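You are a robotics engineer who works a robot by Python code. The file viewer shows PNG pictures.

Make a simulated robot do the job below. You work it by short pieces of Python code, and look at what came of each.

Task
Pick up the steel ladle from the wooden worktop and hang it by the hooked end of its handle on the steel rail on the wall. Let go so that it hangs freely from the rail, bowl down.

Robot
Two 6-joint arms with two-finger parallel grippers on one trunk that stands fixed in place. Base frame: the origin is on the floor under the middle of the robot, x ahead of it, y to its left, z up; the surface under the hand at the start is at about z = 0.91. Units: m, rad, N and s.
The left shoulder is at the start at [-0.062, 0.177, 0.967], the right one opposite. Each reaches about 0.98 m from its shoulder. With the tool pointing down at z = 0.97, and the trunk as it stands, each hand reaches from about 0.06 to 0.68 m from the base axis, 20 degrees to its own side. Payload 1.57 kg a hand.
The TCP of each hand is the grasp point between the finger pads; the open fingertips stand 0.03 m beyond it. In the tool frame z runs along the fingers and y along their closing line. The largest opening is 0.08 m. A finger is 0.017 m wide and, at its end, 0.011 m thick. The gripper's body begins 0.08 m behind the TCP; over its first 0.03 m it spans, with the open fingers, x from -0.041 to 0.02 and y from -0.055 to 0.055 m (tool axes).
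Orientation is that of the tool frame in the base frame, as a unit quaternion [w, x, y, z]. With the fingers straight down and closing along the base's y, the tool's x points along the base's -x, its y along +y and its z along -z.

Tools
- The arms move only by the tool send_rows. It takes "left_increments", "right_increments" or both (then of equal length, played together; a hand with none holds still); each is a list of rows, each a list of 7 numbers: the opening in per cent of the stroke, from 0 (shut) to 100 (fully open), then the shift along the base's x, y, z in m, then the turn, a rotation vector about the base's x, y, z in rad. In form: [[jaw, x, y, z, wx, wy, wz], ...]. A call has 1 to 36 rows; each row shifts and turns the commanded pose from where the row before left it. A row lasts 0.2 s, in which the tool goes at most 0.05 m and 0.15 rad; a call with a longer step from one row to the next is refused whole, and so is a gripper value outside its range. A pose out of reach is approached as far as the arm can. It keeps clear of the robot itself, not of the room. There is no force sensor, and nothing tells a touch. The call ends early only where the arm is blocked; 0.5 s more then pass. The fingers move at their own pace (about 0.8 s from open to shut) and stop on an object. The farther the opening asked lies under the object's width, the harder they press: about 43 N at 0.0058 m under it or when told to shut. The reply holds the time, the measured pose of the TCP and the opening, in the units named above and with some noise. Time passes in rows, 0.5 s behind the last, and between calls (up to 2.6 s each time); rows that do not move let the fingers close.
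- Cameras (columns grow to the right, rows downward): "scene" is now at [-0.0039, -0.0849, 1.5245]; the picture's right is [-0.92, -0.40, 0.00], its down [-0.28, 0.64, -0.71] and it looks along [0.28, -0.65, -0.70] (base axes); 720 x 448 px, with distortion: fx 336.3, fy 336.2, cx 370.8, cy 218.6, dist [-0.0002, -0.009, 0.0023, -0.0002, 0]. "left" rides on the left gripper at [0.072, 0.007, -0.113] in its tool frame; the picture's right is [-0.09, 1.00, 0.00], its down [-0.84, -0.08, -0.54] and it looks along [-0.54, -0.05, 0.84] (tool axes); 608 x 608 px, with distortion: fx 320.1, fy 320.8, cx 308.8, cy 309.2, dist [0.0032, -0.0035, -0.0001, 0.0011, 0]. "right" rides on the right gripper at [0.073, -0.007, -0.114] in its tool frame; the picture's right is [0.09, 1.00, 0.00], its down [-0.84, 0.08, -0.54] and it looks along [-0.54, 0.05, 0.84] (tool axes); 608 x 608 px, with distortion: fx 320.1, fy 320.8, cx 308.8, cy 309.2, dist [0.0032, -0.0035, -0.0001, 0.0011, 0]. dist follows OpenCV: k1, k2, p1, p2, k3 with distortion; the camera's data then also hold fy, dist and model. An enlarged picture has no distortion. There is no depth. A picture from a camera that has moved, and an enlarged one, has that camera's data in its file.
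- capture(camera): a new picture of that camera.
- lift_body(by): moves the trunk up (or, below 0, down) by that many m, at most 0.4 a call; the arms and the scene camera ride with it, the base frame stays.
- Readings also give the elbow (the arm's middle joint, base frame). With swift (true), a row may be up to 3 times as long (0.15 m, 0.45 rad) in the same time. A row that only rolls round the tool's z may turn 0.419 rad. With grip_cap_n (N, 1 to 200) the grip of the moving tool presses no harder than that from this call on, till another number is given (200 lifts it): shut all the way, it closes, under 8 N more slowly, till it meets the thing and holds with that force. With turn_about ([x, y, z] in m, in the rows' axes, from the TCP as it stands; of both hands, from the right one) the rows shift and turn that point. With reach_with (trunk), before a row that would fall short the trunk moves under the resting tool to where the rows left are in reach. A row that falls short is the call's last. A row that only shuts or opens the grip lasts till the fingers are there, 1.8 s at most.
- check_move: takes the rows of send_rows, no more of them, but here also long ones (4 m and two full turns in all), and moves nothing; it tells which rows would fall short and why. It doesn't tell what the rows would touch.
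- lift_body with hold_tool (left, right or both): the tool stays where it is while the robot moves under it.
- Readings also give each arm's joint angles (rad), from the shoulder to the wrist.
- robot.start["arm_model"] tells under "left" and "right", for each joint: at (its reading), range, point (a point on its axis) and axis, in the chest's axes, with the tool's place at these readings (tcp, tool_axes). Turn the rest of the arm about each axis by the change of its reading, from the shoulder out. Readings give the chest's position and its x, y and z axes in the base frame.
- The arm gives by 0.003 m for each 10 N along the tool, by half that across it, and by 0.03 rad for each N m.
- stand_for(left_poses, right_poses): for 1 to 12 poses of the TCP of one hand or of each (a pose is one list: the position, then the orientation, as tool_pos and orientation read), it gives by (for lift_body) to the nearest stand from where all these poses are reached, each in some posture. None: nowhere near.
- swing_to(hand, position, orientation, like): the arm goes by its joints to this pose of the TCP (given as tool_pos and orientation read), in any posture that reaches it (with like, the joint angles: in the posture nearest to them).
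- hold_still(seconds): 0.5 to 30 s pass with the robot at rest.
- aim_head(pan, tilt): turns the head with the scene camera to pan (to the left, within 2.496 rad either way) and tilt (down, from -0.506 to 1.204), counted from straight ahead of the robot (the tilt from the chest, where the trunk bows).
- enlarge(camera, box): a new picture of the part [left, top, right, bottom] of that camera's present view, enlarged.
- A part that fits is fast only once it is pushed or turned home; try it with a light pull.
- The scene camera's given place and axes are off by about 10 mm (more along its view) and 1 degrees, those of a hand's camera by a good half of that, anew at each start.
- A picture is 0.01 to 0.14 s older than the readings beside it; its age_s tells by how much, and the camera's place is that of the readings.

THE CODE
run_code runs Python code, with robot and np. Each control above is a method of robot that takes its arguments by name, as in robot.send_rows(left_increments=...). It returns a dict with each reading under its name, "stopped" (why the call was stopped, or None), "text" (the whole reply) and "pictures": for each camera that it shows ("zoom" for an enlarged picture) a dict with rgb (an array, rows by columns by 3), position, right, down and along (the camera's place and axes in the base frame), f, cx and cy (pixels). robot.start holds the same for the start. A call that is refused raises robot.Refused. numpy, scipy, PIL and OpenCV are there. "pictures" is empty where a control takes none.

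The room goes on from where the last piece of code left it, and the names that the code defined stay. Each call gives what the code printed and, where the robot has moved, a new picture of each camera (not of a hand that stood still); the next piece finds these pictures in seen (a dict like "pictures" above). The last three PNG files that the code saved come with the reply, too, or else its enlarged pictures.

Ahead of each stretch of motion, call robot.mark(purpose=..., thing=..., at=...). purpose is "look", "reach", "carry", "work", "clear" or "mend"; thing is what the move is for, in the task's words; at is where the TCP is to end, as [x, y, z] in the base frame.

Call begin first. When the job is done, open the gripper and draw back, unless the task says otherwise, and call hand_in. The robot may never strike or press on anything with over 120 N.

Request:
begin()

```text
The code runs in /workdir/runs/start0.
clock: 0.0
left_tool_pos: [0.4102, -0.0553, 1.2278]
left_orientation: [0.0, 0.0, 1.0, 0.0]
left_opening: 0.08
left_joint angles: [-0.536, 0.436, 0.0, 0.719, -0.082, 1.433, 0.543]
left_elbow: [0.1102, 0.0992, 1.2536]
right_tool_pos: [-0.0538, -0.5349, 1.2706]
right_orientation: [0.0, 0.0, 1.0, -0.001]
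right_opening: 0.08
right_joint angles: [1.778, 0.003, 0.0, 0.988, 0.157, 1.602, -1.777]
right_elbow: [-0.0076, -0.1773, 1.306]
trunk travel left (down, up): [-0.252, 0.076]
chest position: [-0.0917, 0.0006, 0.9723]
chest axes: [[0.9873, 0.0004, -0.1591], [-0.0004, 1.0, 0.0], [0.1591, 0.0001, 0.9873]]
head pan, tilt: [-1.164, 0.778]
at 0 s; pictures: scene, right, left
```

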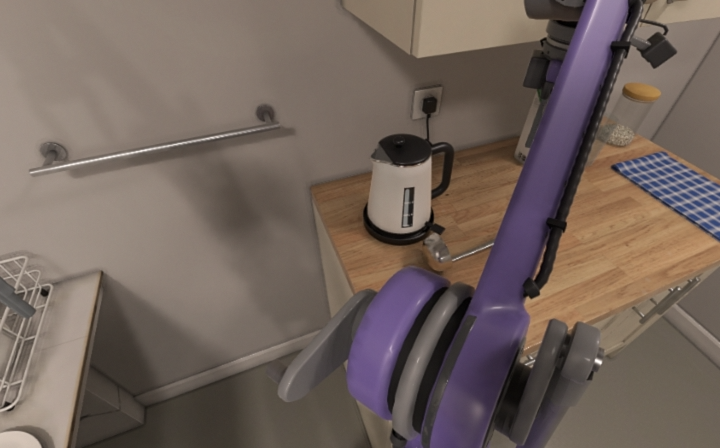

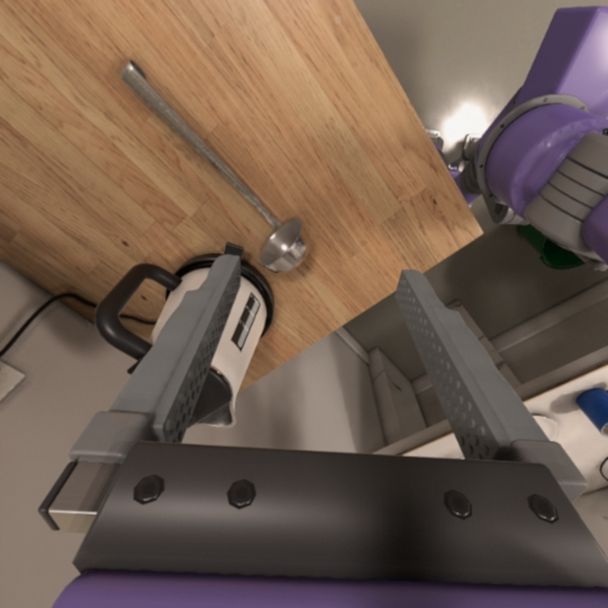

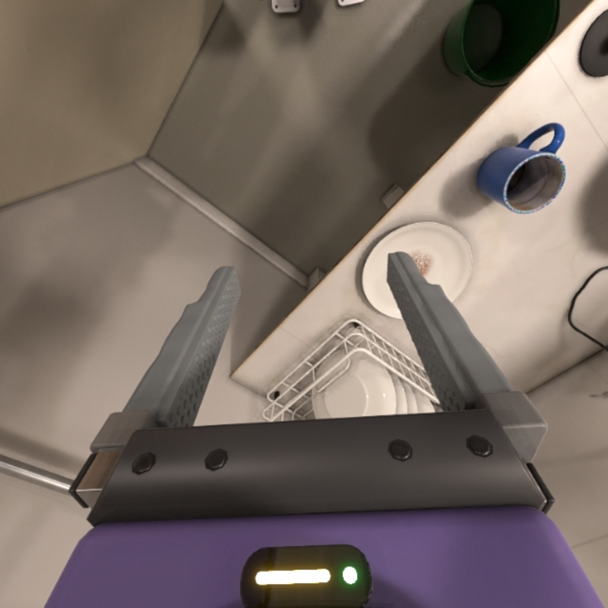

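```python
import json
s=robot.start
print(s.keys())
for k,v in s.items():
    if k not in('pictures','text'): print(k,v)
for c,p in s['pictures'].items():
    print(c,{k:v for k,v in p.items() if k!='rgb'})
r=robot.enlarge(camera='right',box=[100,40,340,280])
print({k:v for k,v in r['pictures']['zoom'].items() if k!='rgb'})
Z1=r['pictures']['zoom']
r=robot.enlarge(camera='scene',box=[0,70,320,230])
Z2=r['pictures']['zoom']
r=robot.enlarge(camera='scene',box=[400,200,520,300])
Z3=r['pictures']['zoom']
```

```text
dict_keys(['stopped', 'text', 'clock', 'left_tool_pos', 'left_orientation', 'left_opening', 'left_joint angles', 'left_elbow', 'right_tool_pos', 'right_orientation', 'right_opening', 'right_joint angles', 'right_elbow', 'trunk travel left (down, up)', 'chest position', 'chest axes', 'head pan, tilt', 'pictures', 'arm_model'])
stopped None
clock 0.0
left_tool_pos [0.4102, -0.0553, 1.2278]
left_orientation [0.0, 0.0, 1.0, 0.0]
left_opening 0.08
left_joint angles [-0.536, 0.436, 0.0, 0.719, -0.082, 1.433, 0.543]
left_elbow [0.1102, 0.0992, 1.2536]
right_tool_pos [-0.0538, -0.5349, 1.2706]
right_orientation [0.0, 0.0, 1.0, -0.001]
right_opening 0.08
right_joint angles [1.778, 0.003, 0.0, 0.988, 0.157, 1.602, -1.777]
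right_elbow [-0.0076, -0.1773, 1.306]
trunk travel left (down, up) [-0.252, 0.076]
chest position [-0.0917, 0.0006, 0.9723]
chest axes [[0.9873, 0.0004, -0.1591], [-0.0004, 1.0, 0.0], [0.1591, 0.0001, 0.9873]]
head pan, tilt [-1.164, 0.778]
arm_model {'left': {'at': [-0.53634, 0.43651, 0.0, 0.7189, -0.08221, 1.43361, 0.54245], 'range': [[-2.25147, 2.25147], [-0.90757, 1.46608], [0.0, 0.0], [0.48869, 2.9147], [-2.86234, 2.86234], [-2.00713, 2.00713], [-3.00197, 3.00197]], 'point': [[0.03, 0.1766, -0.1619], [0.03, 0.1766, 0.0], [0.0674, 0.1543, 0.0933], [0.1547, 0.1024, 0.311], [0.3341, -0.0042, 0.5494], [0.42, -0.0553, 0.5494], [0.4304, -0.0553, 0.4852]], 'axis': [[0.0, 0.0, 1.0], [0.0, 0.0, 0.0], [0.0, 0.0, 0.0], [0.0, 0.0, 0.0], [-0.8596, 0.511, 0.0], [0.5093, 0.8567, 0.0821], [-0.1591, 0.0, 0.9873]], 'slides': [False, False, False, False, False, False, False], 'tcp': [0.455, -0.0553, 0.3322], 'tool_axes': [[-0.9873, -0.0004, -0.1591], [-0.0004, 1.0, -0.0001], [0.1591, 0.0, -0.9873]]}, 'right': {'at': [1.77919, 0.00314, 0.0, 0.98821, 0.15656, 1.60274, -1.77692], 'range': [[-2.25147, 2.25147], [-0.90757, 1.46608], [0.0, 0.0], [0.48869, 2.9147], [-2.86234, 2.86234], [-2.00713, 2.00713], [-3.00197, 3.00197]], 'point': [[0.03, -0.1766, -0.1619], [0.03, -0.1766, 0.0], [0.0299, -0.1769, 0.103], [0.0298, -0.1776, 0.3432], [-0.0249, -0.4364, 0.5175], [-0.0456, -0.5343, 0.5175], [-0.0353, -0.5344, 0.4533]], 'axis': [[0.0, 0.0, -1.0], [0.0, 0.0, 0.0], [0.0, 0.0, 0.0], [0.0, 0.0, 0.0], [-0.2068, -0.9784, 0.0], [0.9664, -0.2043, 0.1559], [0.1591, -0.001, -0.9873]], 'slides': [False, False, False, False, False, False, False], 'tcp': [-0.0106, -0.5345, 0.3003], 'tool_axes': [[-0.9873, -0.0003, -0.1591], [-0.0002, 1.0, -0.0011], [0.1591, -0.001, -0.9873]]}}
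scene {'position': array([-0.0039, -0.0849,  1.5245]), 'right': array([-0.9181, -0.3963,  0.    ]), 'down': array([-0.2783,  0.6447, -0.712 ]), 'along': array([ 0.2822, -0.6537, -0.7022]), 'f': 336.3, 'cx': 370.8, 'cy': 218.6, 'fy': 336.2, 'dist': array([-0.0002, -0.009 ,  0.0023, -0.0002,  0.    ]), 'model': 'radial', 'age_s': 0.112}
right {'position': array([-0.128 , -0.5413,  1.3845]), 'right': array([-9.170e-02,  9.958e-01,  4.000e-04]), 'down': array([0.8373, 0.0769, 0.5414]), 'along': array([ 0.539 ,  0.05  , -0.8407]), 'f': 320.1, 'cx': 308.8, 'cy': 309.2, 'fy': 320.8, 'dist': array([ 0.0032, -0.0035, -0.0001,  0.0011,  0.    ]), 'model': 'radial', 'age_s': 0.121}
left {'position': array([ 0.3384, -0.0481,  1.3425]), 'right': array([ 0.0895,  0.996 , -0.    ]), 'down': array([ 0.8373, -0.0752,  0.5415]), 'along': array([ 0.5393, -0.0485, -0.8407]), 'f': 320.1, 'cx': 308.8, 'cy': 309.2, 'fy': 320.8, 'dist': array([ 0.0032, -0.0035, -0.0001,  0.0011,  0.    ]), 'model': 'radial', 'age_s': 0.094}
{'position': array([-0.128 , -0.5413,  1.3845]), 'right': array([-9.170e-02,  9.958e-01,  4.000e-04]), 'down': array([0.8373, 0.0769, 0.5414]), 'along': array([ 0.539 ,  0.05  , -0.8407]), 'f': 808.0, 'cx': 529.1, 'cy': 680.4, 'age_s': 0.121}
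at 0 s; pictures: 002_zoom.png, 003_zoom.png, 004_zoom.png
```

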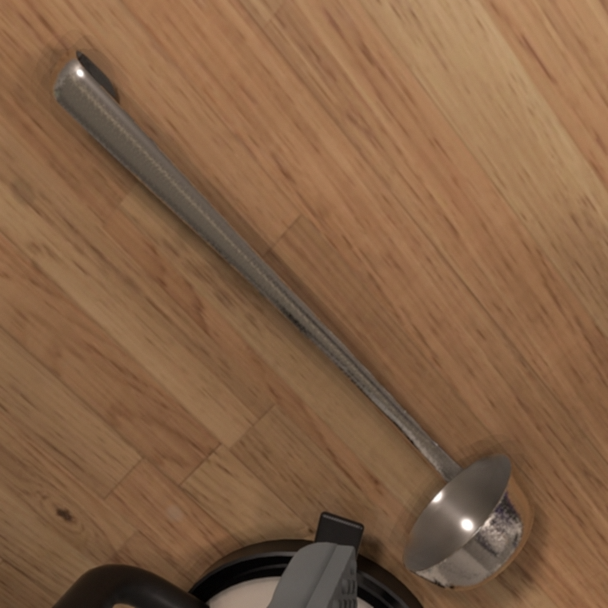

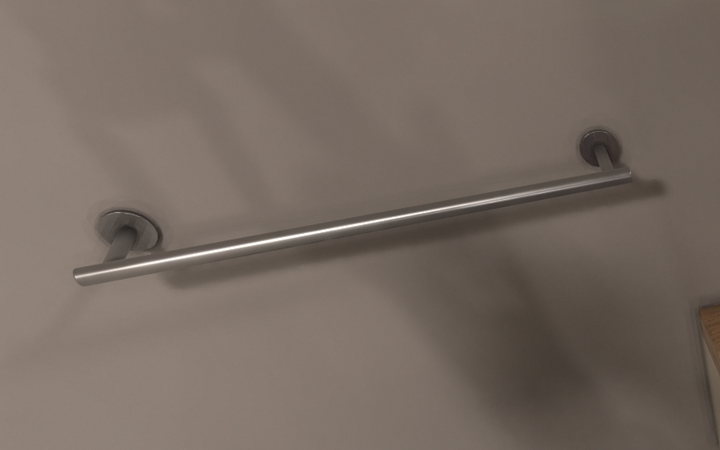

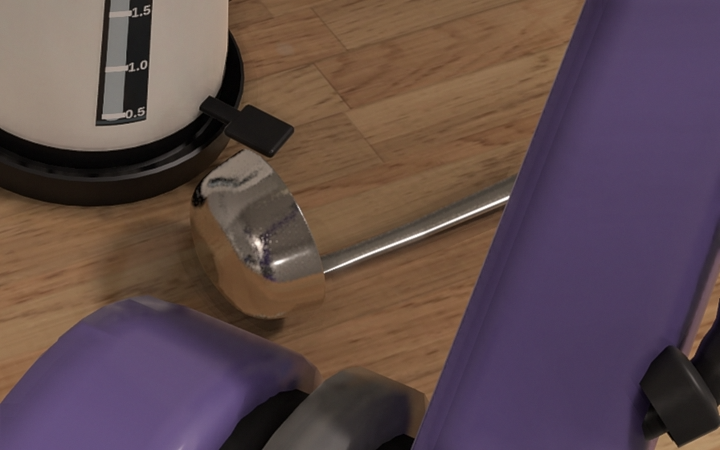

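```python
Z4=robot.enlarge(camera='right',box=[100,40,200,140])['pictures']['zoom']
Z5=robot.enlarge(camera='right',box=[230,185,330,285])['pictures']['zoom']
Z6=robot.enlarge(camera='left',box=[0,420,110,530])['pictures']['zoom']
```

```text
at 0 s; pictures: 005_zoom.png, 006_zoom.png, 007_zoom.png
```

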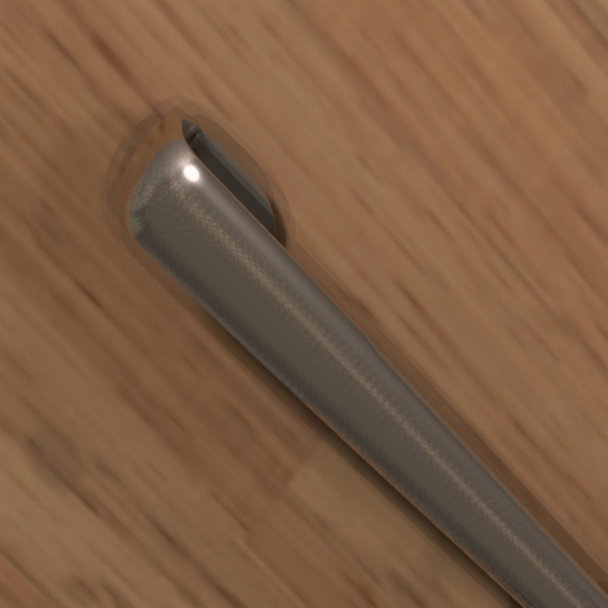

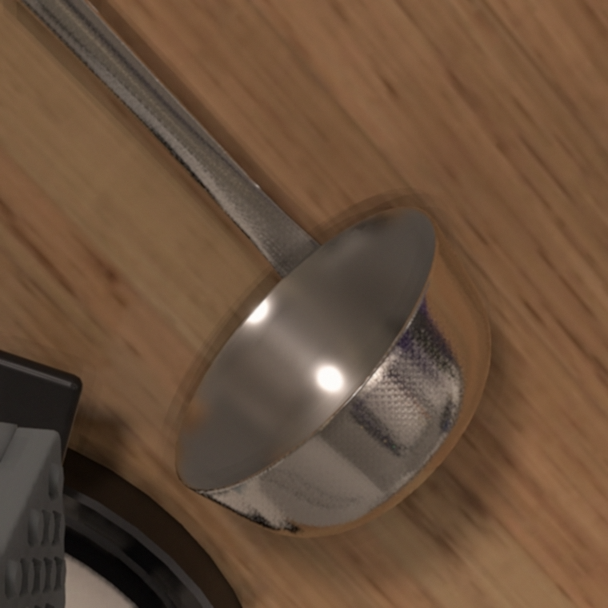

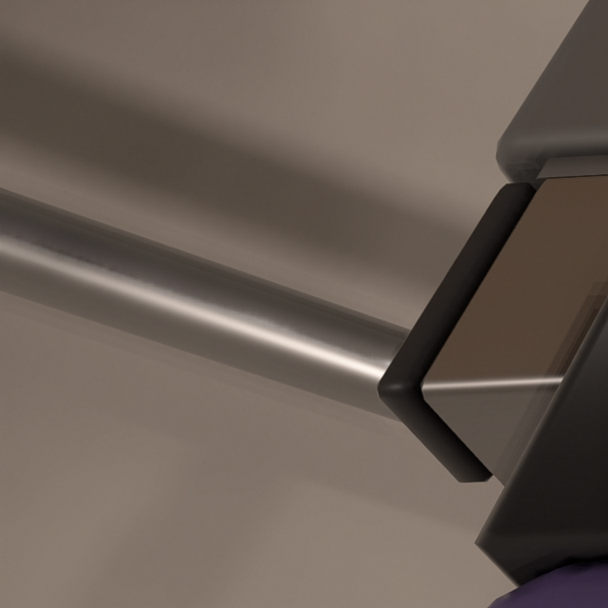

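```python
import cv2
from PIL import Image, ImageDraw
from scipy.spatial.transform import Rotation as Rot
np.set_printoptions(precision=4,suppress=True)
def ray(p,u,v):
    x=(u-p['cx'])/p['f']; y=(v-p['cy'])/p.get('fy',p['f'])
    if 'dist' in p and p['dist'] is not None:
        K=np.array([[p['f'],0,p['cx']],[0,p.get('fy',p['f']),p['cy']],[0,0,1.]])
        x,y=cv2.undistortPoints(np.array([[[u,v]]],float),K,np.array(p['dist'],float))[0,0]
    d=np.array(p['along'])+x*np.array(p['right'])+y*np.array(p['down'])
    return np.array(p['position'],float),d/np.linalg.norm(d)
def onz(p,u,v,z):
    o,d=ray(p,u,v); return o+d*(z-o[2])/d[2]
def tri(*rays):
    A=np.zeros((3,3));b=np.zeros(3)
    for o,d in rays:
        M=np.eye(3)-np.outer(d,d);A+=M;b+=M@o
    X=np.linalg.solve(A,b)
    return X,[float(np.linalg.norm(np.cross(X-o,d))) for o,d in rays]
def proj(p,X):
    X=np.atleast_2d(X)-np.array(p['position'])
    c=np.stack([X@p['right'],X@p['down'],X@p['along']],1)
    if 'dist' in p and p['dist'] is not None:
        K=np.array([[p['f'],0,p['cx']],[0,p.get('fy',p['f']),p['cy']],[0,0,1.]])
        return cv2.projectPoints(c,np.zeros(3),np.zeros(3),K,np.array(p['dist'],float))[0][:,0]
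    return np.stack([p['cx']+p['f']*c[:,0]/c[:,2],p['cy']+p['f']*c[:,1]/c[:,2]],1)
S0=s['pictures']['scene'];R0=s['pictures']['right'];L0=s['pictures']['left']
print('worktop far-left corner scene',onz(S0,311,187,0.91))
print('worktop left edge scene',onz(S0,353,291,0.91))
print('worktop wall edge',onz(S0,515,137,0.91),onz(S0,370,173,0.91))
print('worktop front edge',onz(S0,530,350,0.91),onz(S0,719,262,0.91))
print('right cam: front corner',onz(R0,483,233,0.91),'front',onz(R0,354,0,0.91),'side',onz(R0,243,389,0.91),onz(R0,345,325,0.91))
print('wall edge',onz(R0,0,260,0.91),onz(R0,60,297,0.91))
print('kettle switch',tri(ray(Z3,258,130),ray(Z1,340,530)))
print('junction',tri(ray(Z3,325,266),ray(Z5,297,258)))
for z in (0.91,0.92,0.93,0.94):
    print(z,'hook end',onz(Z4,152,180,z),'junction',onz(Z5,297,258,z))
print('other counter', onz(S0,102,271,0.91), onz(L0,231,376,0.91), tri(ray(S0,102,271),ray(L0,231,376)))
```

```text
worktop far-left corner scene [ 0.4524 -0.7078  0.91  ]
worktop left edge scene [ 0.1907 -0.4399  0.91  ]
worktop wall edge [-0.0555 -1.2253  0.91  ] [ 0.323  -0.8361  0.91  ]
worktop front edge [-0.1675 -0.4549  0.91  ] [-0.5577 -0.8489  0.91  ]
right cam: front corner [ 0.0144 -0.261   0.91  ] front [-0.2257 -0.5011  0.91  ] side [ 0.3869 -0.6325  0.91  ] [ 0.2042 -0.4443  0.91  ]
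wall edge [ 0.1282 -1.0165  0.91  ] [ 0.1906 -0.9424  0.91  ]
kettle switch (array([ 0.061 , -0.6329,  0.9625]), [0.007403839600638023, 0.007403839600638017])
junction (array([ 0.0161, -0.5682,  0.9591]), [0.001212919489214329, 0.0012129194892143249])
0.91 hook end [-0.1412 -0.7627  0.91  ] junction [ 0.034  -0.5718  0.91  ]
0.92 hook end [-0.1409 -0.758   0.92  ] junction [ 0.0306 -0.5711  0.92  ]
0.93 hook end [-0.1407 -0.7534  0.93  ] junction [ 0.0272 -0.5705  0.93  ]
0.94 hook end [-0.1404 -0.7487  0.94  ] junction [ 0.0238 -0.5699  0.94  ]
other counter [ 0.7336 -0.2636  0.91  ] [ 0.7495 -0.2302  0.91  ] (array([ 0.8865, -0.2954,  0.7746]), [0.008638226378217448, 0.00863822637821715])
at 0 s; pictures: none, as the robot has not moved
```

```python
A=np.array([1,1,0])/2**.5; B=np.array([1,-1,0])/2**.5; UP=np.array([0,0,1.])
def W(X): X=np.array(X); return np.array([X@A,X@B,X[2]])
def FW(a,b,z): return a*A+b*B+z*UP
def onb(p,u,v,b):
    o,d=ray(p,u,v); return o+d*(b-o@B)/(d@B)
for b in (0.81,):
    print('flanges',W(onb(Z2,130,232,b)),W(onb(Z2,600,147,b)))
    print('cabinet back-bottom',W(onb(S0,343,8,b)))
    zc=onb(S0,343,8,b)[2]
    print('cabinet front-bottom',W(onz(S0,415,57,zc)),W(onz(S0,719,15,zc)))
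for b in (0.72,0.74,0.76,0.78):
    print(b,'rail ends',W(onb(Z2,77,277,b)),W(onb(Z2,630,175,b)),'left cam',W(onb(Z6,0,241,b)),W(onb(Z6,385,368,b)))
print('floor line',W(onz(S0,145,404,0)),W(onz(S0,320,342,0)))
print('kettle base',W(onz(S0,398,218,0.92)),'lid',W(tri(ray(S0,373,158),ray(R0,232,424))[0]),tri(ray(S0,373,158),ray(R0,232,424))[1])
print('kettle handle',W(tri(ray(S0,449,150),ray(R0,105,320))[0]))
print('worktop corner',W(onz(S0,311,187,0.91)),W(onz(R0,483,233,0.91)))
print('other counter',W([0.8865,-0.2954,0.7746]))
Z7=robot.enlarge(camera='scene',box=[20,125,100,190])['pictures']['zoom']
Z8=robot.enlarge(camera='scene',box=[220,90,300,150])['pictures']['zoom']
```

```text
flanges [0.3113 0.81   1.1565] [-0.1035  0.81    1.1595]
cabinet back-bottom [-0.3007  0.81    1.3516]
cabinet front-bottom [-0.3089  0.5049  1.3516] [-1.0095  0.5119  1.3516]
0.72 rail ends [0.3188 0.72   1.1712] [-0.1198  0.72    1.1706] left cam [0.1596 0.72   1.1507] [0.2305 0.72   1.1503]
0.74 rail ends [0.3303 0.74   1.1606] [-0.1215  0.74    1.1599] left cam [0.1576 0.74   1.1422] [0.2316 0.74   1.1417]
0.76 rail ends [0.3419 0.76   1.1499] [-0.1232  0.76    1.1493] left cam [0.1555 0.76   1.1336] [0.2328 0.76   1.1331]
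0.78 rail ends [0.3534 0.78   1.1393] [-0.125   0.78    1.1386] left cam [0.1535 0.78   1.125 ] [0.2339 0.78   1.1245]
floor line [0.6413 0.8239 0.    ] [-0.1066  0.8148  0.    ]
kettle base [-0.3546  0.6033  0.92  ] lid [-0.2772  0.5811  1.1321] [0.004617322512519311, 0.004617322512519423]
kettle handle [-0.4622  0.587   1.1049]
worktop corner [-0.1806  0.8204  0.91  ] [-0.1744  0.1948  0.91  ]
other counter [0.418  0.8357 0.7746]
at 0 s; pictures: 008_zoom.png, 009_zoom.png
```

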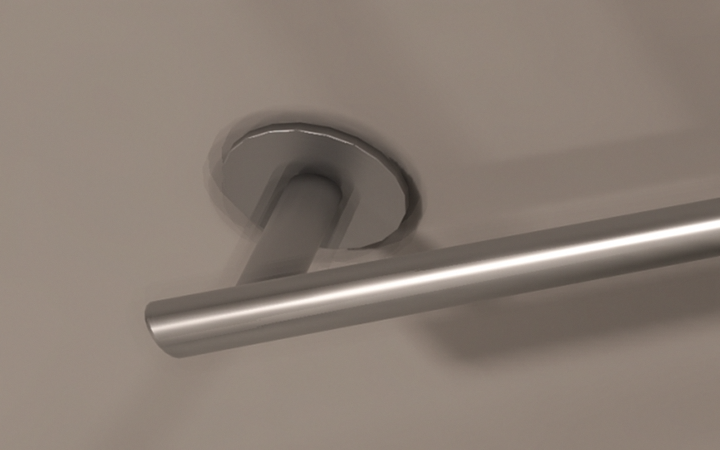

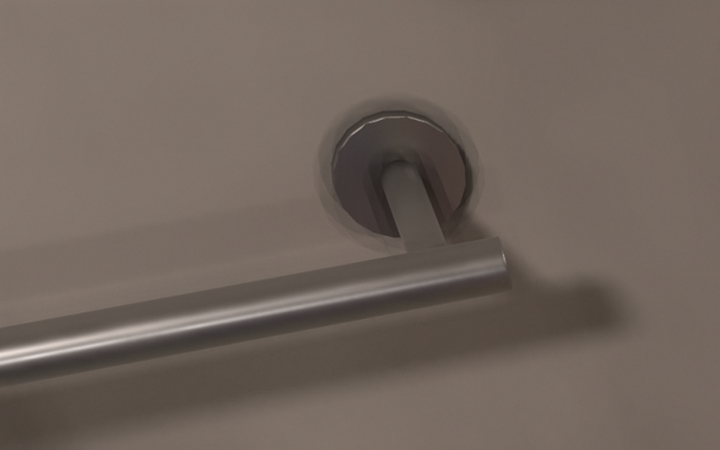

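```python
def Rq(q): return Rot.from_quat([q[1],q[2],q[3],q[0]])
def qR(R): q=R.as_quat(); return [float(q[3]),float(q[0]),float(q[1]),float(q[2])]
def frame(x,z):
    z=np.array(z,float);z/=np.linalg.norm(z);x=np.array(x,float);x-=z*(x@z);x/=np.linalg.norm(x)
    return Rot.from_matrix(np.stack([x,np.cross(z,x),z],1))
def rows_from(poses,p0,R0_):
    rows=[];p=np.array(p0);R=R0_
    for jaw,pp,RR in poses:
        rows.append([float(jaw)]+[float(v) for v in pp-p]+[float(v) for v in (RR*R.inv()).as_rotvec()])
        p=pp;R=RR
    a=np.array(rows)
    print('rows',len(rows),'max step',np.linalg.norm(a[:,1:4],axis=1).max().round(4),'max turn',np.linalg.norm(a[:,4:],axis=1).max().round(3))
    return rows
def ease(t): return 0.5-0.5*np.cos(np.pi*t)
def slerp(Ra,Rb,t): return Rot.from_rotvec((Rb*Ra.inv()).as_rotvec()*t)*Ra
def show(r):
    for k in r:
        if k not in('pictures','text') and not k.startswith('left'): print(k,r[k])
cmd_p=np.array(s['right_tool_pos']);cmd_R=Rq(s['right_orientation'])
hook0=onz(Z4,152,180,0.935);jun0=onz(Z5,297,258,0.92)
hd=hook0-jun0;hd[2]=0;hd/=np.linalg.norm(hd)
print(W(hook0),W(jun0),hd,np.degrees(np.arctan2(hd[1],hd[0])))
g0=hook0-0.095*hd
Rg=frame(hd,[0,0,-1])
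pre=g0.copy();pre[2]=1.03
print(W(pre),pre)
N=11;poses=[]
w0=W(cmd_p);w1=W(pre)
for i in range(1,N+1):
    e=ease(i/N)
    w=w0+(w1-w0)*np.array([e,e**2,e])
    poses.append((100-50*e,FW(*w),slerp(cmd_R,Rg,e)))
rows1=rows_from(poses,cmd_p,cmd_R)
print(robot.check_move(right_increments=rows1)['text'])
t=np.radians(6)
Rh=frame(UP,B*np.cos(t)+UP*np.sin(t))
print(robot.stand_for(right_poses=[list(g0[:2])+[0.945]+qR(Rg),list(FW(0.05,0.72,1.07))+qR(Rh),list(FW(0.05,0.60,1.12))+qR(Rh)])['text'])
```

```text
[-0.6304  0.4317  0.935 ] [-0.3822  0.4255  0.92  ] [-0.6893 -0.7245  0.    ] -133.5731067836395
[-0.5355  0.4293  1.03  ] [-0.075  -0.6822  1.03  ]
rows 11 max step 0.0403 max turn 0.115
every row is in reach
by: 0.0
at 0 s; pictures: scene
```

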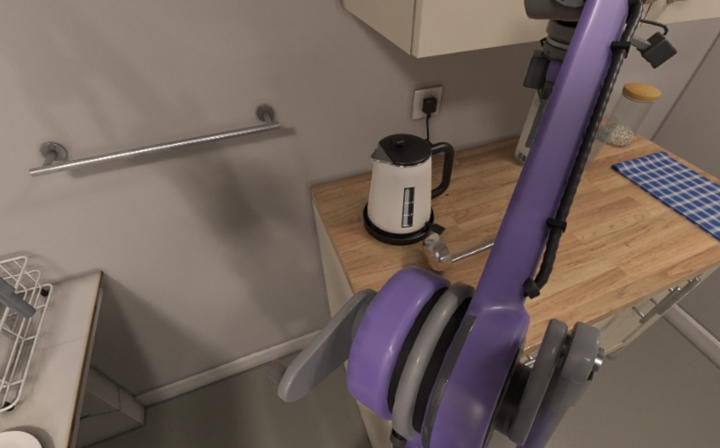

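```python
robot.mark(purpose='reach',thing='steel ladle',at=[float(g0[0]),float(g0[1]),0.945])
r=robot.send_rows(right_increments=rows1);show(r)
cmd_p=poses[-1][1];cmd_R=poses[-1][2]
r1=r
```

```text
stopped None
clock 2.9
right_tool_pos [-0.0758, -0.6794, 1.031]
right_orientation [0.001, -0.395, 0.918, 0.001]
right_opening 0.0403
right_joint angles [1.684, 0.279, 0.0, 1.738, 0.159, 1.59, -2.496]
right_elbow [-0.02, -0.2695, 1.297]
right joints allow a turn about the tool's z of [5.411, -0.524]
trunk travel left (down, up) [-0.252, 0.076]
chest position [-0.0917, 0.0006, 0.9723]
chest axes [[0.9873, 0.0, -0.1591], [0.0, 1.0, 0.0], [0.1591, 0.0, 0.9873]]
head pan, tilt [-1.164, 0.778]
at 3 s; pictures: scene, right
```

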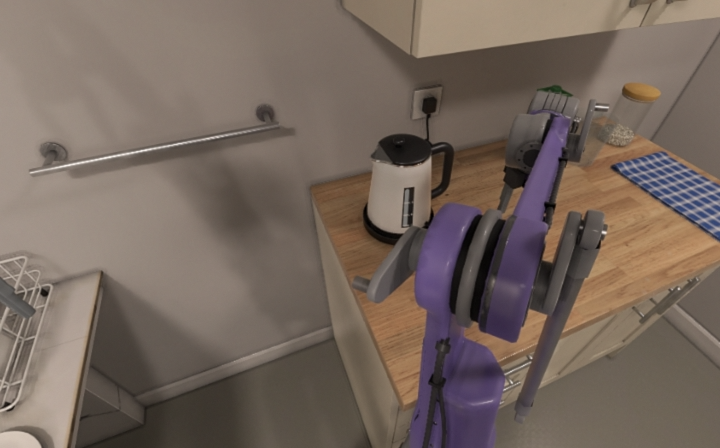

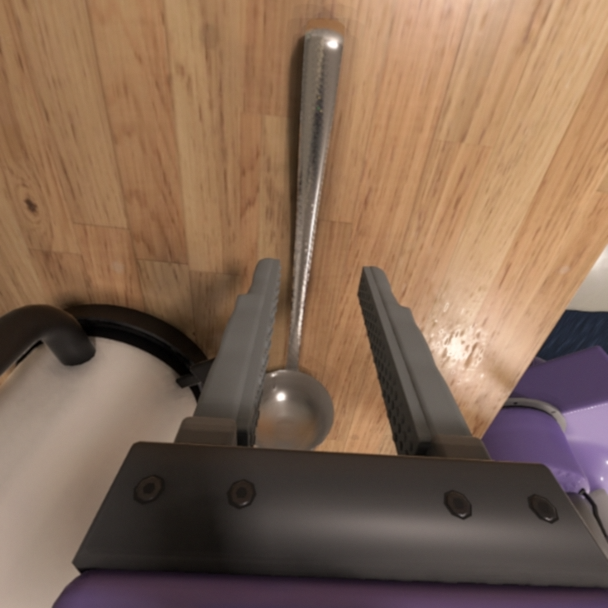

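```python
R1=seen['right'];S1=seen['scene']
print({k:v for k,v in R1.items() if k!='rgb'})
Y1=robot.enlarge(camera='right',box=[270,10,372,112])['pictures']['zoom']
Y2=robot.enlarge(camera='right',box=[230,340,350,460])['pictures']['zoom']
Y3=robot.enlarge(camera='right',box=[200,100,440,340])['pictures']['zoom']
```

```text
{'position': array([-0.1213, -0.7372,  1.1448]), 'right': array([-0.7857,  0.6187,  0.0015]), 'down': array([0.5198, 0.6588, 0.5439]), 'along': array([ 0.3355,  0.4281, -0.8392]), 'f': 320.1, 'cx': 308.8, 'cy': 309.2, 'fy': 320.8, 'dist': array([ 0.0032, -0.0035, -0.0001,  0.0011,  0.    ]), 'model': 'radial', 'age_s': 0.091}
at 3 s; pictures: 015_zoom.png, 016_zoom.png, 017_zoom.png
```

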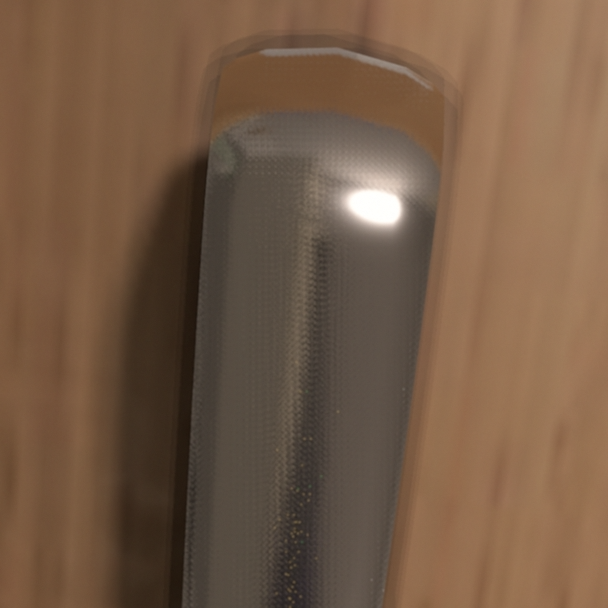

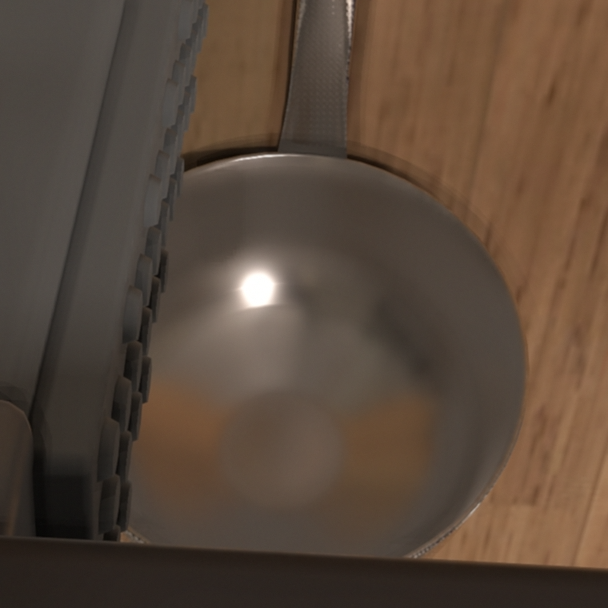

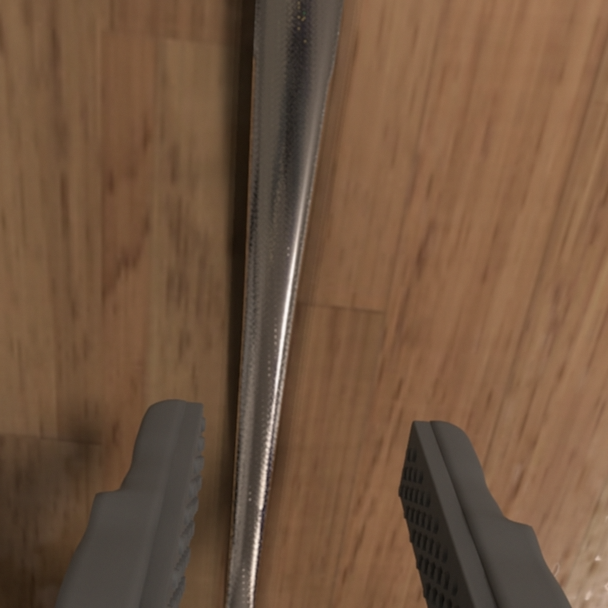

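```python
def ortho(p,z,a0=-0.80,a1=-0.30,b0=0.2,b1=0.65,res=0.0007):
    aa,bb=np.meshgrid(np.arange(a0,a1,res),np.arange(b0,b1,res))
    X=aa.reshape(-1,1)*A+bb.reshape(-1,1)*B+z*UP
    uv=proj(p,X).reshape(aa.shape+(2,)).astype(np.float32)
    return cv2.remap(np.array(p['rgb']),uv[...,0],uv[...,1],cv2.INTER_CUBIC),aa,bb
o0,aa,bb=ortho(R0,0.91);o1,_,_=ortho(R1,0.91)
Image.fromarray(np.hstack([o0,o1])).save('ortho.png')
def hp(im):
    g=cv2.cvtColor(im,cv2.COLOR_RGB2GRAY).astype(np.float32)
    return cv2.GaussianBlur(g,(0,0),1.3)-cv2.GaussianBlur(g,(0,0),8)
h0,h1=hp(o0),hp(o1)
M01=[]
for i in range(60,h0.shape[0]-60,35):
  for j in range(60,h0.shape[1]-60,35):
    T=h1[i-30:i+30,j-30:j+30]
    c1=o1[i-30:i+30,j-30:j+30].astype(int);c0=o0[i-30:i+30,j-30:j+30].astype(int)
    if ((c1[...,0]-c1[...,2])<35).any() or ((c0[...,0]-c0[...,2])<35).any(): continue
    m=cv2.matchTemplate(h0[i-55:i+55,j-55:j+55],T,cv2.TM_CCOEFF_NORMED)
    y,x=np.unravel_index(m.argmax(),m.shape)
    if m.max()<0.7 or min(x,y)<1 or max(x,y)>49: continue
    dx=(m[y,x-1]-m[y,x+1])/(2*(m[y,x-1]-2*m[y,x]+m[y,x+1]));dy=(m[y-1,x]-m[y+1,x])/(2*(m[y-1,x]-2*m[y,x]+m[y+1,x]))
    da=(x+dx-25)*0.0007;db=(y+dy-25)*0.0007
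    u1=proj(R1,FW(aa[i,j],bb[i,j],0.91))[0];u0=proj(R0,FW(aa[i,j]+da,bb[i,j]+db,0.91))[0]
    X,e=tri(ray(R0,*u0),ray(R1,*u1))
    M01.append((u0,u1));print(round(m.max(),2),np.array([aa[i,j],bb[i,j],da,db]),W(X),round(e[0],4))
```

```text
0.95 [-0.513   0.242   0.0062  0.0013] [-0.5095  0.2413  0.907 ] 0.0029
0.95 [-0.4885  0.242   0.0056  0.0013] [-0.4851  0.2414  0.9072] 0.0026
0.75 [-0.464   0.242   0.0052  0.001 ] [-0.4605  0.2412  0.9072] 0.0023
0.93 [-0.513   0.2665  0.0058  0.0013] [-0.5097  0.2661  0.907 ] 0.0027
0.79 [-0.4885  0.2665  0.0053  0.0014] [-0.4852  0.2661  0.9073] 0.0025
0.96 [-0.5375  0.291   0.0051  0.0013] [-0.5348  0.2909  0.9073] 0.0024
0.85 [-0.513   0.291   0.0056  0.0014] [-0.5097  0.2908  0.9069] 0.0026
0.99 [-0.562   0.3155  0.0054  0.0013] [-0.5594  0.3156  0.9071] 0.0026
0.97 [-0.5375  0.3155  0.0054  0.0013] [-0.5346  0.3155  0.9068] 0.0025
0.89 [-0.513   0.3155  0.0055  0.0013] [-0.5097  0.3154  0.9066] 0.0025
0.99 [-0.5865  0.34    0.0052  0.0013] [-0.5842  0.3403  0.9071] 0.0025
0.99 [-0.562   0.34    0.0054  0.0013] [-0.5593  0.3402  0.9066] 0.0025
0.97 [-0.5375  0.34    0.0055  0.0014] [-0.5345  0.3401  0.9063] 0.0025
0.97 [-0.611   0.3645  0.005   0.0013] [-0.6089  0.3651  0.9075] 0.0024
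0.99 [-0.5865  0.3645  0.0051  0.0013] [-0.5842  0.365   0.9067] 0.0024
0.99 [-0.562   0.3645  0.0053  0.0013] [-0.5594  0.3649  0.9061] 0.0024
0.97 [-0.5375  0.3645  0.0054  0.0014] [-0.5344  0.3648  0.9057] 0.0024
0.95 [-0.611   0.389   0.005   0.0013] [-0.6091  0.3897  0.9068] 0.0024
0.95 [-0.5865  0.389   0.0051  0.0014] [-0.5843  0.3897  0.9061] 0.0024
0.97 [-0.562   0.389   0.0052  0.0014] [-0.5594  0.3897  0.9055] 0.0024
0.97 [-0.5375  0.389   0.0053  0.0015] [-0.5344  0.3897  0.9052] 0.0023
0.95 [-0.415   0.389   0.0054  0.0015] [-0.41    0.3896  0.9055] 0.0019
0.96 [-0.611   0.487   0.0051  0.0017] [-0.6099  0.491   0.8999] 0.0021
0.96 [-0.5865  0.487   0.0052  0.0017] [-0.5846  0.4909  0.9   ] 0.002
0.96 [-0.562   0.487   0.0052  0.0017] [-0.5593  0.4907  0.9007] 0.0019
0.96 [-0.5375  0.487   0.0052  0.0017] [-0.5341  0.4905  0.9014] 0.0017
0.87 [-0.513   0.487   0.0057  0.0018] [-0.5086  0.4906  0.9012] 0.0018
0.96 [-0.611   0.5115  0.0052  0.0017] [-0.6104  0.5176  0.8966] 0.0019
0.97 [-0.5865  0.5115  0.0048  0.0018] [-0.5848  0.5167  0.8989] 0.0017
0.97 [-0.562   0.5115  0.0047  0.0018] [-0.5595  0.5162  0.9003] 0.0016
0.97 [-0.5375  0.5115  0.0051  0.0018] [-0.5341  0.5161  0.9005] 0.0015
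0.95 [-0.513   0.5115  0.0051  0.0019] [-0.5089  0.5158  0.9014] 0.0015
0.92 [-0.4885  0.5115  0.0053  0.0019] [-0.4837  0.5156  0.9018] 0.0015
0.83 [-0.464   0.5115  0.0051  0.0019] [-0.459   0.5152  0.9029] 0.0014
0.91 [-0.611   0.536   0.0052  0.0018] [-0.6108  0.5447  0.8934] 0.0016
0.97 [-0.5865  0.536   0.005   0.0019] [-0.5849  0.5433  0.8964] 0.0014
0.97 [-0.562   0.536   0.0049  0.0019] [-0.5594  0.5424  0.8984] 0.0013
0.97 [-0.5375  0.536   0.0051  0.0019] [-0.534   0.5419  0.8994] 0.0013
0.97 [-0.513   0.536   0.0051  0.0019] [-0.5088  0.5414  0.9006] 0.0013
0.96 [-0.4885  0.536   0.0054  0.0019] [-0.4835  0.5412  0.901 ] 0.0012
0.91 [-0.464   0.536   0.0056  0.0019] [-0.4584  0.5409  0.9016] 0.0012
0.97 [-0.5865  0.5605  0.0051  0.002 ] [-0.585   0.57    0.8946] 0.0011
0.97 [-0.562   0.5605  0.0051  0.0019] [-0.5593  0.5687  0.8969] 0.0011
0.97 [-0.5375  0.5605  0.0052  0.002 ] [-0.5338  0.5678  0.8985] 0.0011
0.97 [-0.513   0.5605  0.0053  0.002 ] [-0.5085  0.5673  0.8995] 0.001
0.96 [-0.4885  0.5605  0.0055  0.0019] [-0.4833  0.5668  0.9003] 0.001
0.94 [-0.464   0.5605  0.0054  0.002 ] [-0.4584  0.5662  0.9014] 0.001
0.94 [-0.5865  0.585   0.0052  0.0021] [-0.585   0.5964  0.8935] 0.0008
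0.95 [-0.562   0.585   0.0052  0.0021] [-0.5592  0.5949  0.8959] 0.0008
0.94 [-0.5375  0.585   0.0053  0.0021] [-0.5337  0.5938  0.8976] 0.0008
0.95 [-0.513   0.585   0.0054  0.0021] [-0.5084  0.593   0.8989] 0.0008
0.96 [-0.4885  0.585   0.0055  0.0021] [-0.4832  0.5924  0.8999] 0.0008
0.95 [-0.464   0.585   0.005   0.0021] [-0.4588  0.5911  0.9019] 0.0008
at 3 s; pictures: ortho.png
```

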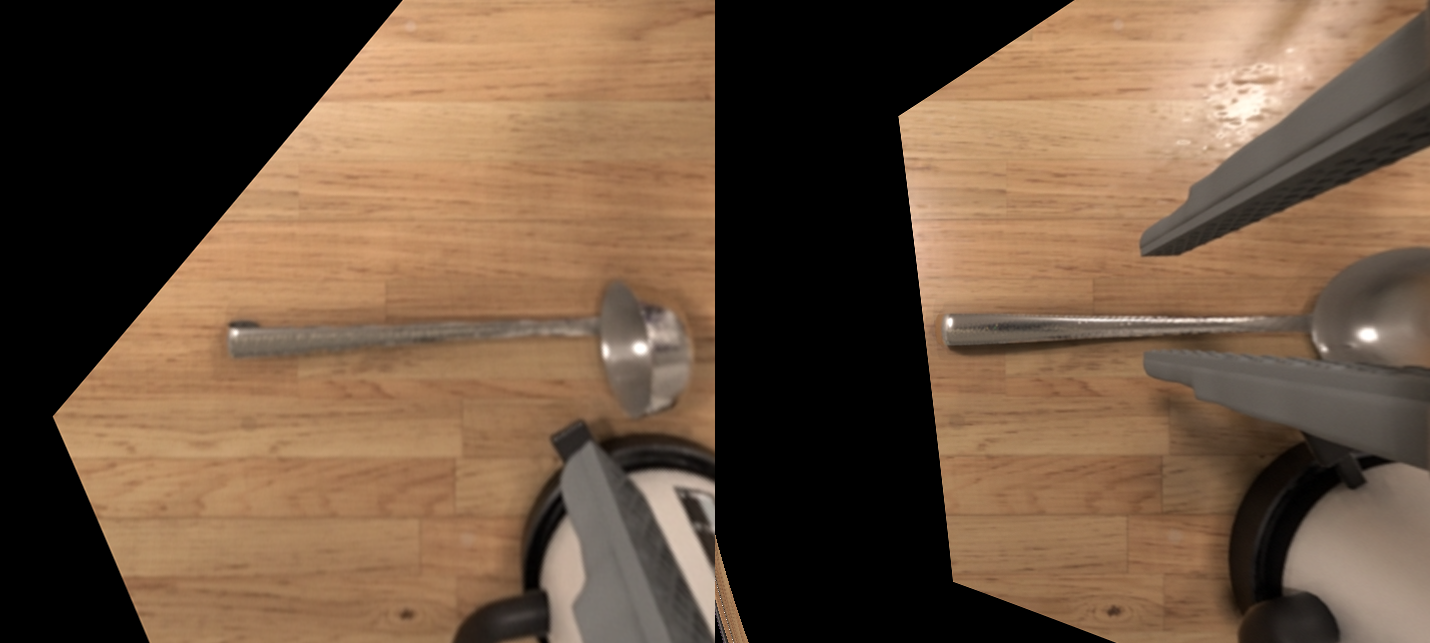

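```python
from scipy.optimize import least_squares
def corr(p,c):
    q=dict(p);M=np.stack([p['right'],p['down'],p['along']],1)
    q['position']=np.array(p['position'])+M@c[:3]
    M2=M@Rot.from_rotvec(c[3:6]).as_matrix()
    q['right'],q['down'],q['along']=M2.T
    return q
def tool2w(r,X): return np.array(r['right_tool_pos'])+Rq(r['right_orientation']).apply(X)
for (P,rr) in ((R0,s),(R1,r1)):
    h=rr['right_opening']/2
    for x in (0.0085,0.004):
        print(x,proj(P,tool2w(rr,[[x,-h,0.03],[x,h,0.03]])).ravel())
def res(c):
    a=corr(R0,c);b=corr(R1,c);out=[]
    for u0,u1 in M01:
        out+=list((onz(a,*u0,c[6])-onz(b,*u1,c[6])+c[7:10])[:2]/0.0003)
    return np.r_[out,c[:3]/0.004,c[3:6]/0.007,(c[6]-0.91)/0.005,c[7:10]/0.001]
sol=least_squares(res,np.r_[np.zeros(6),0.91,0,0,0]);C=sol.x;print(C,np.sqrt(np.mean(sol.fun**2)))
for (P,rr) in ((R0,s),(R1,r1)):
    h=rr['right_opening']/2
    for x in (0.0085,0.004):
        print(x,proj(corr(P,C),tool2w(rr,[[x,-h,0.03],[x,h,0.03]])).ravel())
F1=robot.enlarge(camera='right',box=[245,235,395,385])['pictures']['zoom']
```

```text
0.0085 [226.8812 256.4313 389.6634 270.0156]
0.004 [227.305  264.9412 387.6206 278.1111]
0.0085 [268.638  257.3771 350.9148 264.2742]
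0.004 [268.4239 265.846  349.4489 272.5359]
[-0.0051  0.0008 -0.      0.0019 -0.0009  0.0032  0.9093 -0.0003 -0.0002
  0.    ] 0.519234698338195
0.0085 [237.5896 255.6395 400.1125 268.7082]
0.004 [237.8736 264.1663 397.9441 276.8338]
0.0085 [279.2885 256.4479 361.4389 263.0825]
0.004 [278.938  264.937  359.8435 271.3712]
at 3 s; pictures: 018_zoom.png
```

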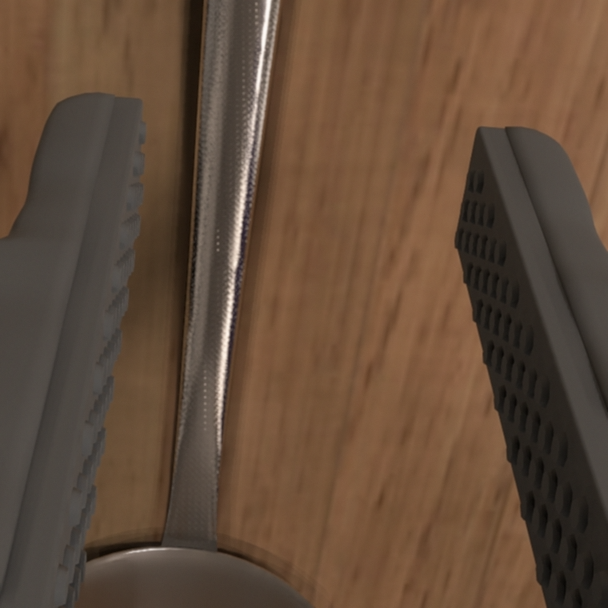

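```python
def strip(p,z,a0=-0.66,a1=-0.36,b0=0.405,b1=0.455,res=0.00025):
    return ortho(corr(p,C),z,a0,a1,b0,b1,res)[0]
ims=[strip(Z1,0.925),strip(R1,0.925),strip(Z4,0.925),strip(Y1,0.925)|strip(Y3,0.925)*(strip(Y1,0.925).sum(2,keepdims=True)==0).astype(np.uint8)]
im=Image.fromarray(np.vstack(ims));d=ImageDraw.Draw(im)
for x in range(0,1200,100): d.line([(x,0),(x,8)],fill='white');d.text((x+2,8),'%.3f'%(-0.66+x*0.00025))
im.save('strip.png')
def edges(p,a):
    bs=np.arange(0.405,0.455,0.0001)
    X=np.array([FW(a+da,b,0.925) for da in np.linspace(-.003,.003,13) for b in bs])
    uv=proj(corr(p,C),X).reshape(13,-1,2).astype(np.float32)
    c=cv2.remap(np.array(p['rgb']),uv[...,0],uv[...,1],cv2.INTER_LINEAR).astype(float).mean(0)
    sat=(c[:,0]-c[:,2])/(c[:,0]+1)
    k=np.where(sat<0.40)[0]
    return (bs[k[0]],bs[k[-1]]) if len(k) else (np.nan,np.nan)
for a in np.arange(-0.62,-0.38,0.02):
    e0=edges(Z1,a);e1=edges(R1,a)
    o0=W(corr(Z1,C)['position']);o1=W(corr(R1,C)['position'])
    m0=np.mean(e0);m1=np.mean(e1)
    s0=(o0[1]-m0)/(o0[2]-0.925);s1=(o1[1]-m1)/(o1[2]-0.925)
    dz=(m1-m0)/(s0-s1)
    print(round(a,3),np.array(e0),np.array(e1),'w',round(e1[1]-e1[0],4),'z',round(0.925+dz,4),'b',round(m1+s1*dz,4))
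```

```text
-0.62 [0.4245 0.4481] [0.4243 0.4459] w 0.0216 z 0.9287 b 0.4352
-0.6 [0.4273 0.4465] [0.4247 0.4451] w 0.0204 z 0.9311 b 0.4351
-0.58 [0.427  0.4444] [0.4256 0.4437] w 0.0181 z 0.9282 b 0.4347
-0.56 [0.4268 0.4425] [0.4261 0.4425] w 0.0164 z 0.9261 b 0.4343
-0.54 [0.4263 0.4407] [0.4264 0.4415] w 0.0151 z 0.9236 b 0.4339
-0.52 [0.4259 0.4393] [0.4264 0.4409] w 0.0145 z 0.9218 b 0.4336
-0.5 [0.425  0.4377] [0.4267 0.4549] w 0.0282 z 0.8926 b 0.4408
-0.48 [0.4243 0.4362] [0.4274 0.4549] w 0.0275 z 0.8871 b 0.4413
-0.46 [0.4238 0.4348] [0.4274 0.4549] w 0.0275 z 0.8835 b 0.4413
-0.44 [0.4236 0.4339] [0.4272 0.4549] w 0.0277 z 0.8818 b 0.4412
-0.42 [0.4232 0.4331] [0.4273 0.4549] w 0.0276 z 0.8793 b 0.4412
-0.4 [0.4224 0.4336] [0.4259 0.4549] w 0.029 z 0.8817 b 0.4404
at 3 s; pictures: strip.png
```

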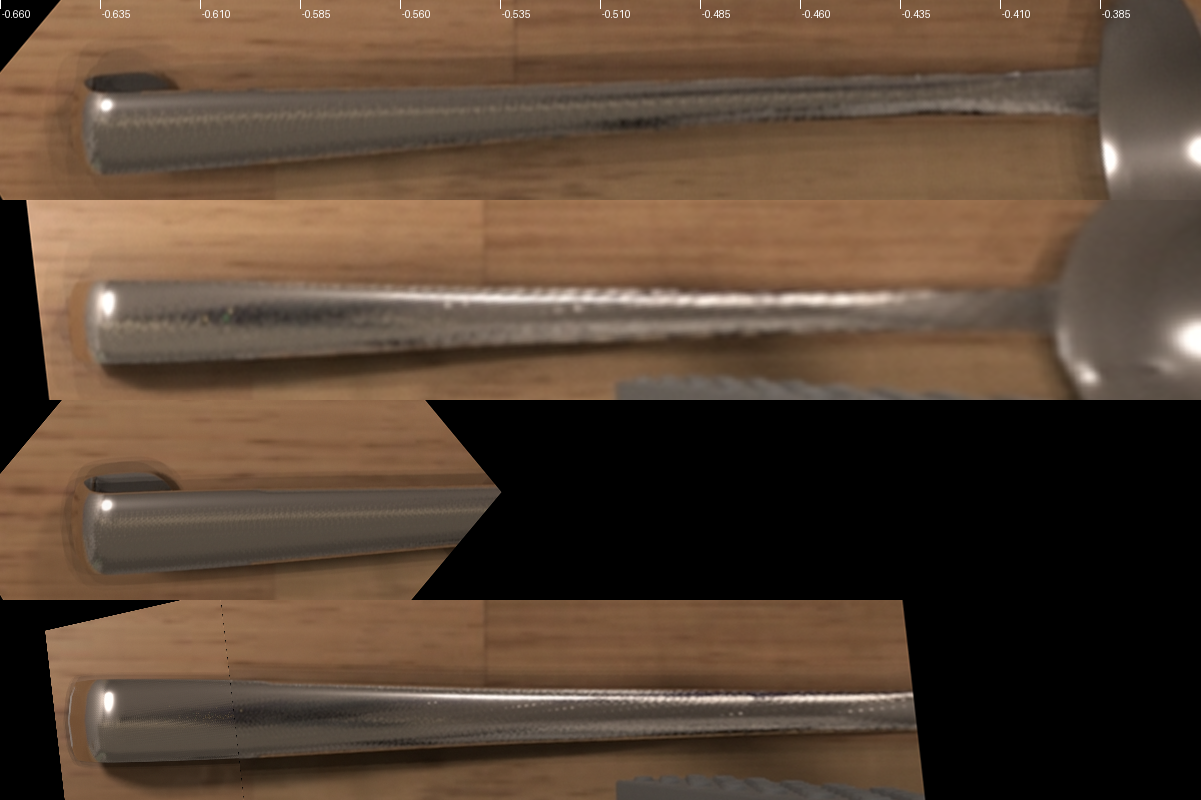

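```python
hd=-A*np.cos(np.radians(0.9))+B*np.sin(np.radians(0.9))
Rg=frame(hd,[0,0,-1])
gp=FW(-0.548,0.4345,0.943)
N=5;poses=[]
w0=W(cmd_p);w1=W(gp)
for i in range(1,N+1):
    e=ease(i/N);e2=ease(min(1,i/3.5))
    poses.append((50-8*e,FW(*(w0+(w1-w0)*np.array([e2,e2,e]))),slerp(cmd_R,Rg,e2)))
poses.append((42,gp,Rg));poses.append((0,gp,Rg))
rows=rows_from(poses,cmd_p,cmd_R)
robot.mark(purpose='reach',thing='steel ladle',at=[float(v) for v in gp])
r=robot.send_rows(right_increments=rows);show(r);r2=r
cmd_p=gp;cmd_R=Rg
print(W(r['right_tool_pos']))
```

```text
rows 7 max step 0.0273 max turn 0.004
stopped None
clock 5.0
right_tool_pos [-0.0809, -0.6936, 0.9419]
right_orientation [0.001, -0.392, 0.92, 0.0]
right_opening 0.0152
right_joint angles [1.667, 0.389, 0.0, 1.986, 0.159, 1.588, -2.47]
right_elbow [-0.0231, -0.3062, 1.2844]
right joints allow a turn about the tool's z of [5.411, -0.524]
trunk travel left (down, up) [-0.252, 0.076]
chest position [-0.0917, 0.0006, 0.9723]
chest axes [[0.9873, 0.0, -0.1591], [0.0, 1.0, 0.0], [0.1591, 0.0, 0.9873]]
head pan, tilt [-1.164, 0.778]
[-0.5477  0.4332  0.9419]
at 5 s; pictures: scene, right
```

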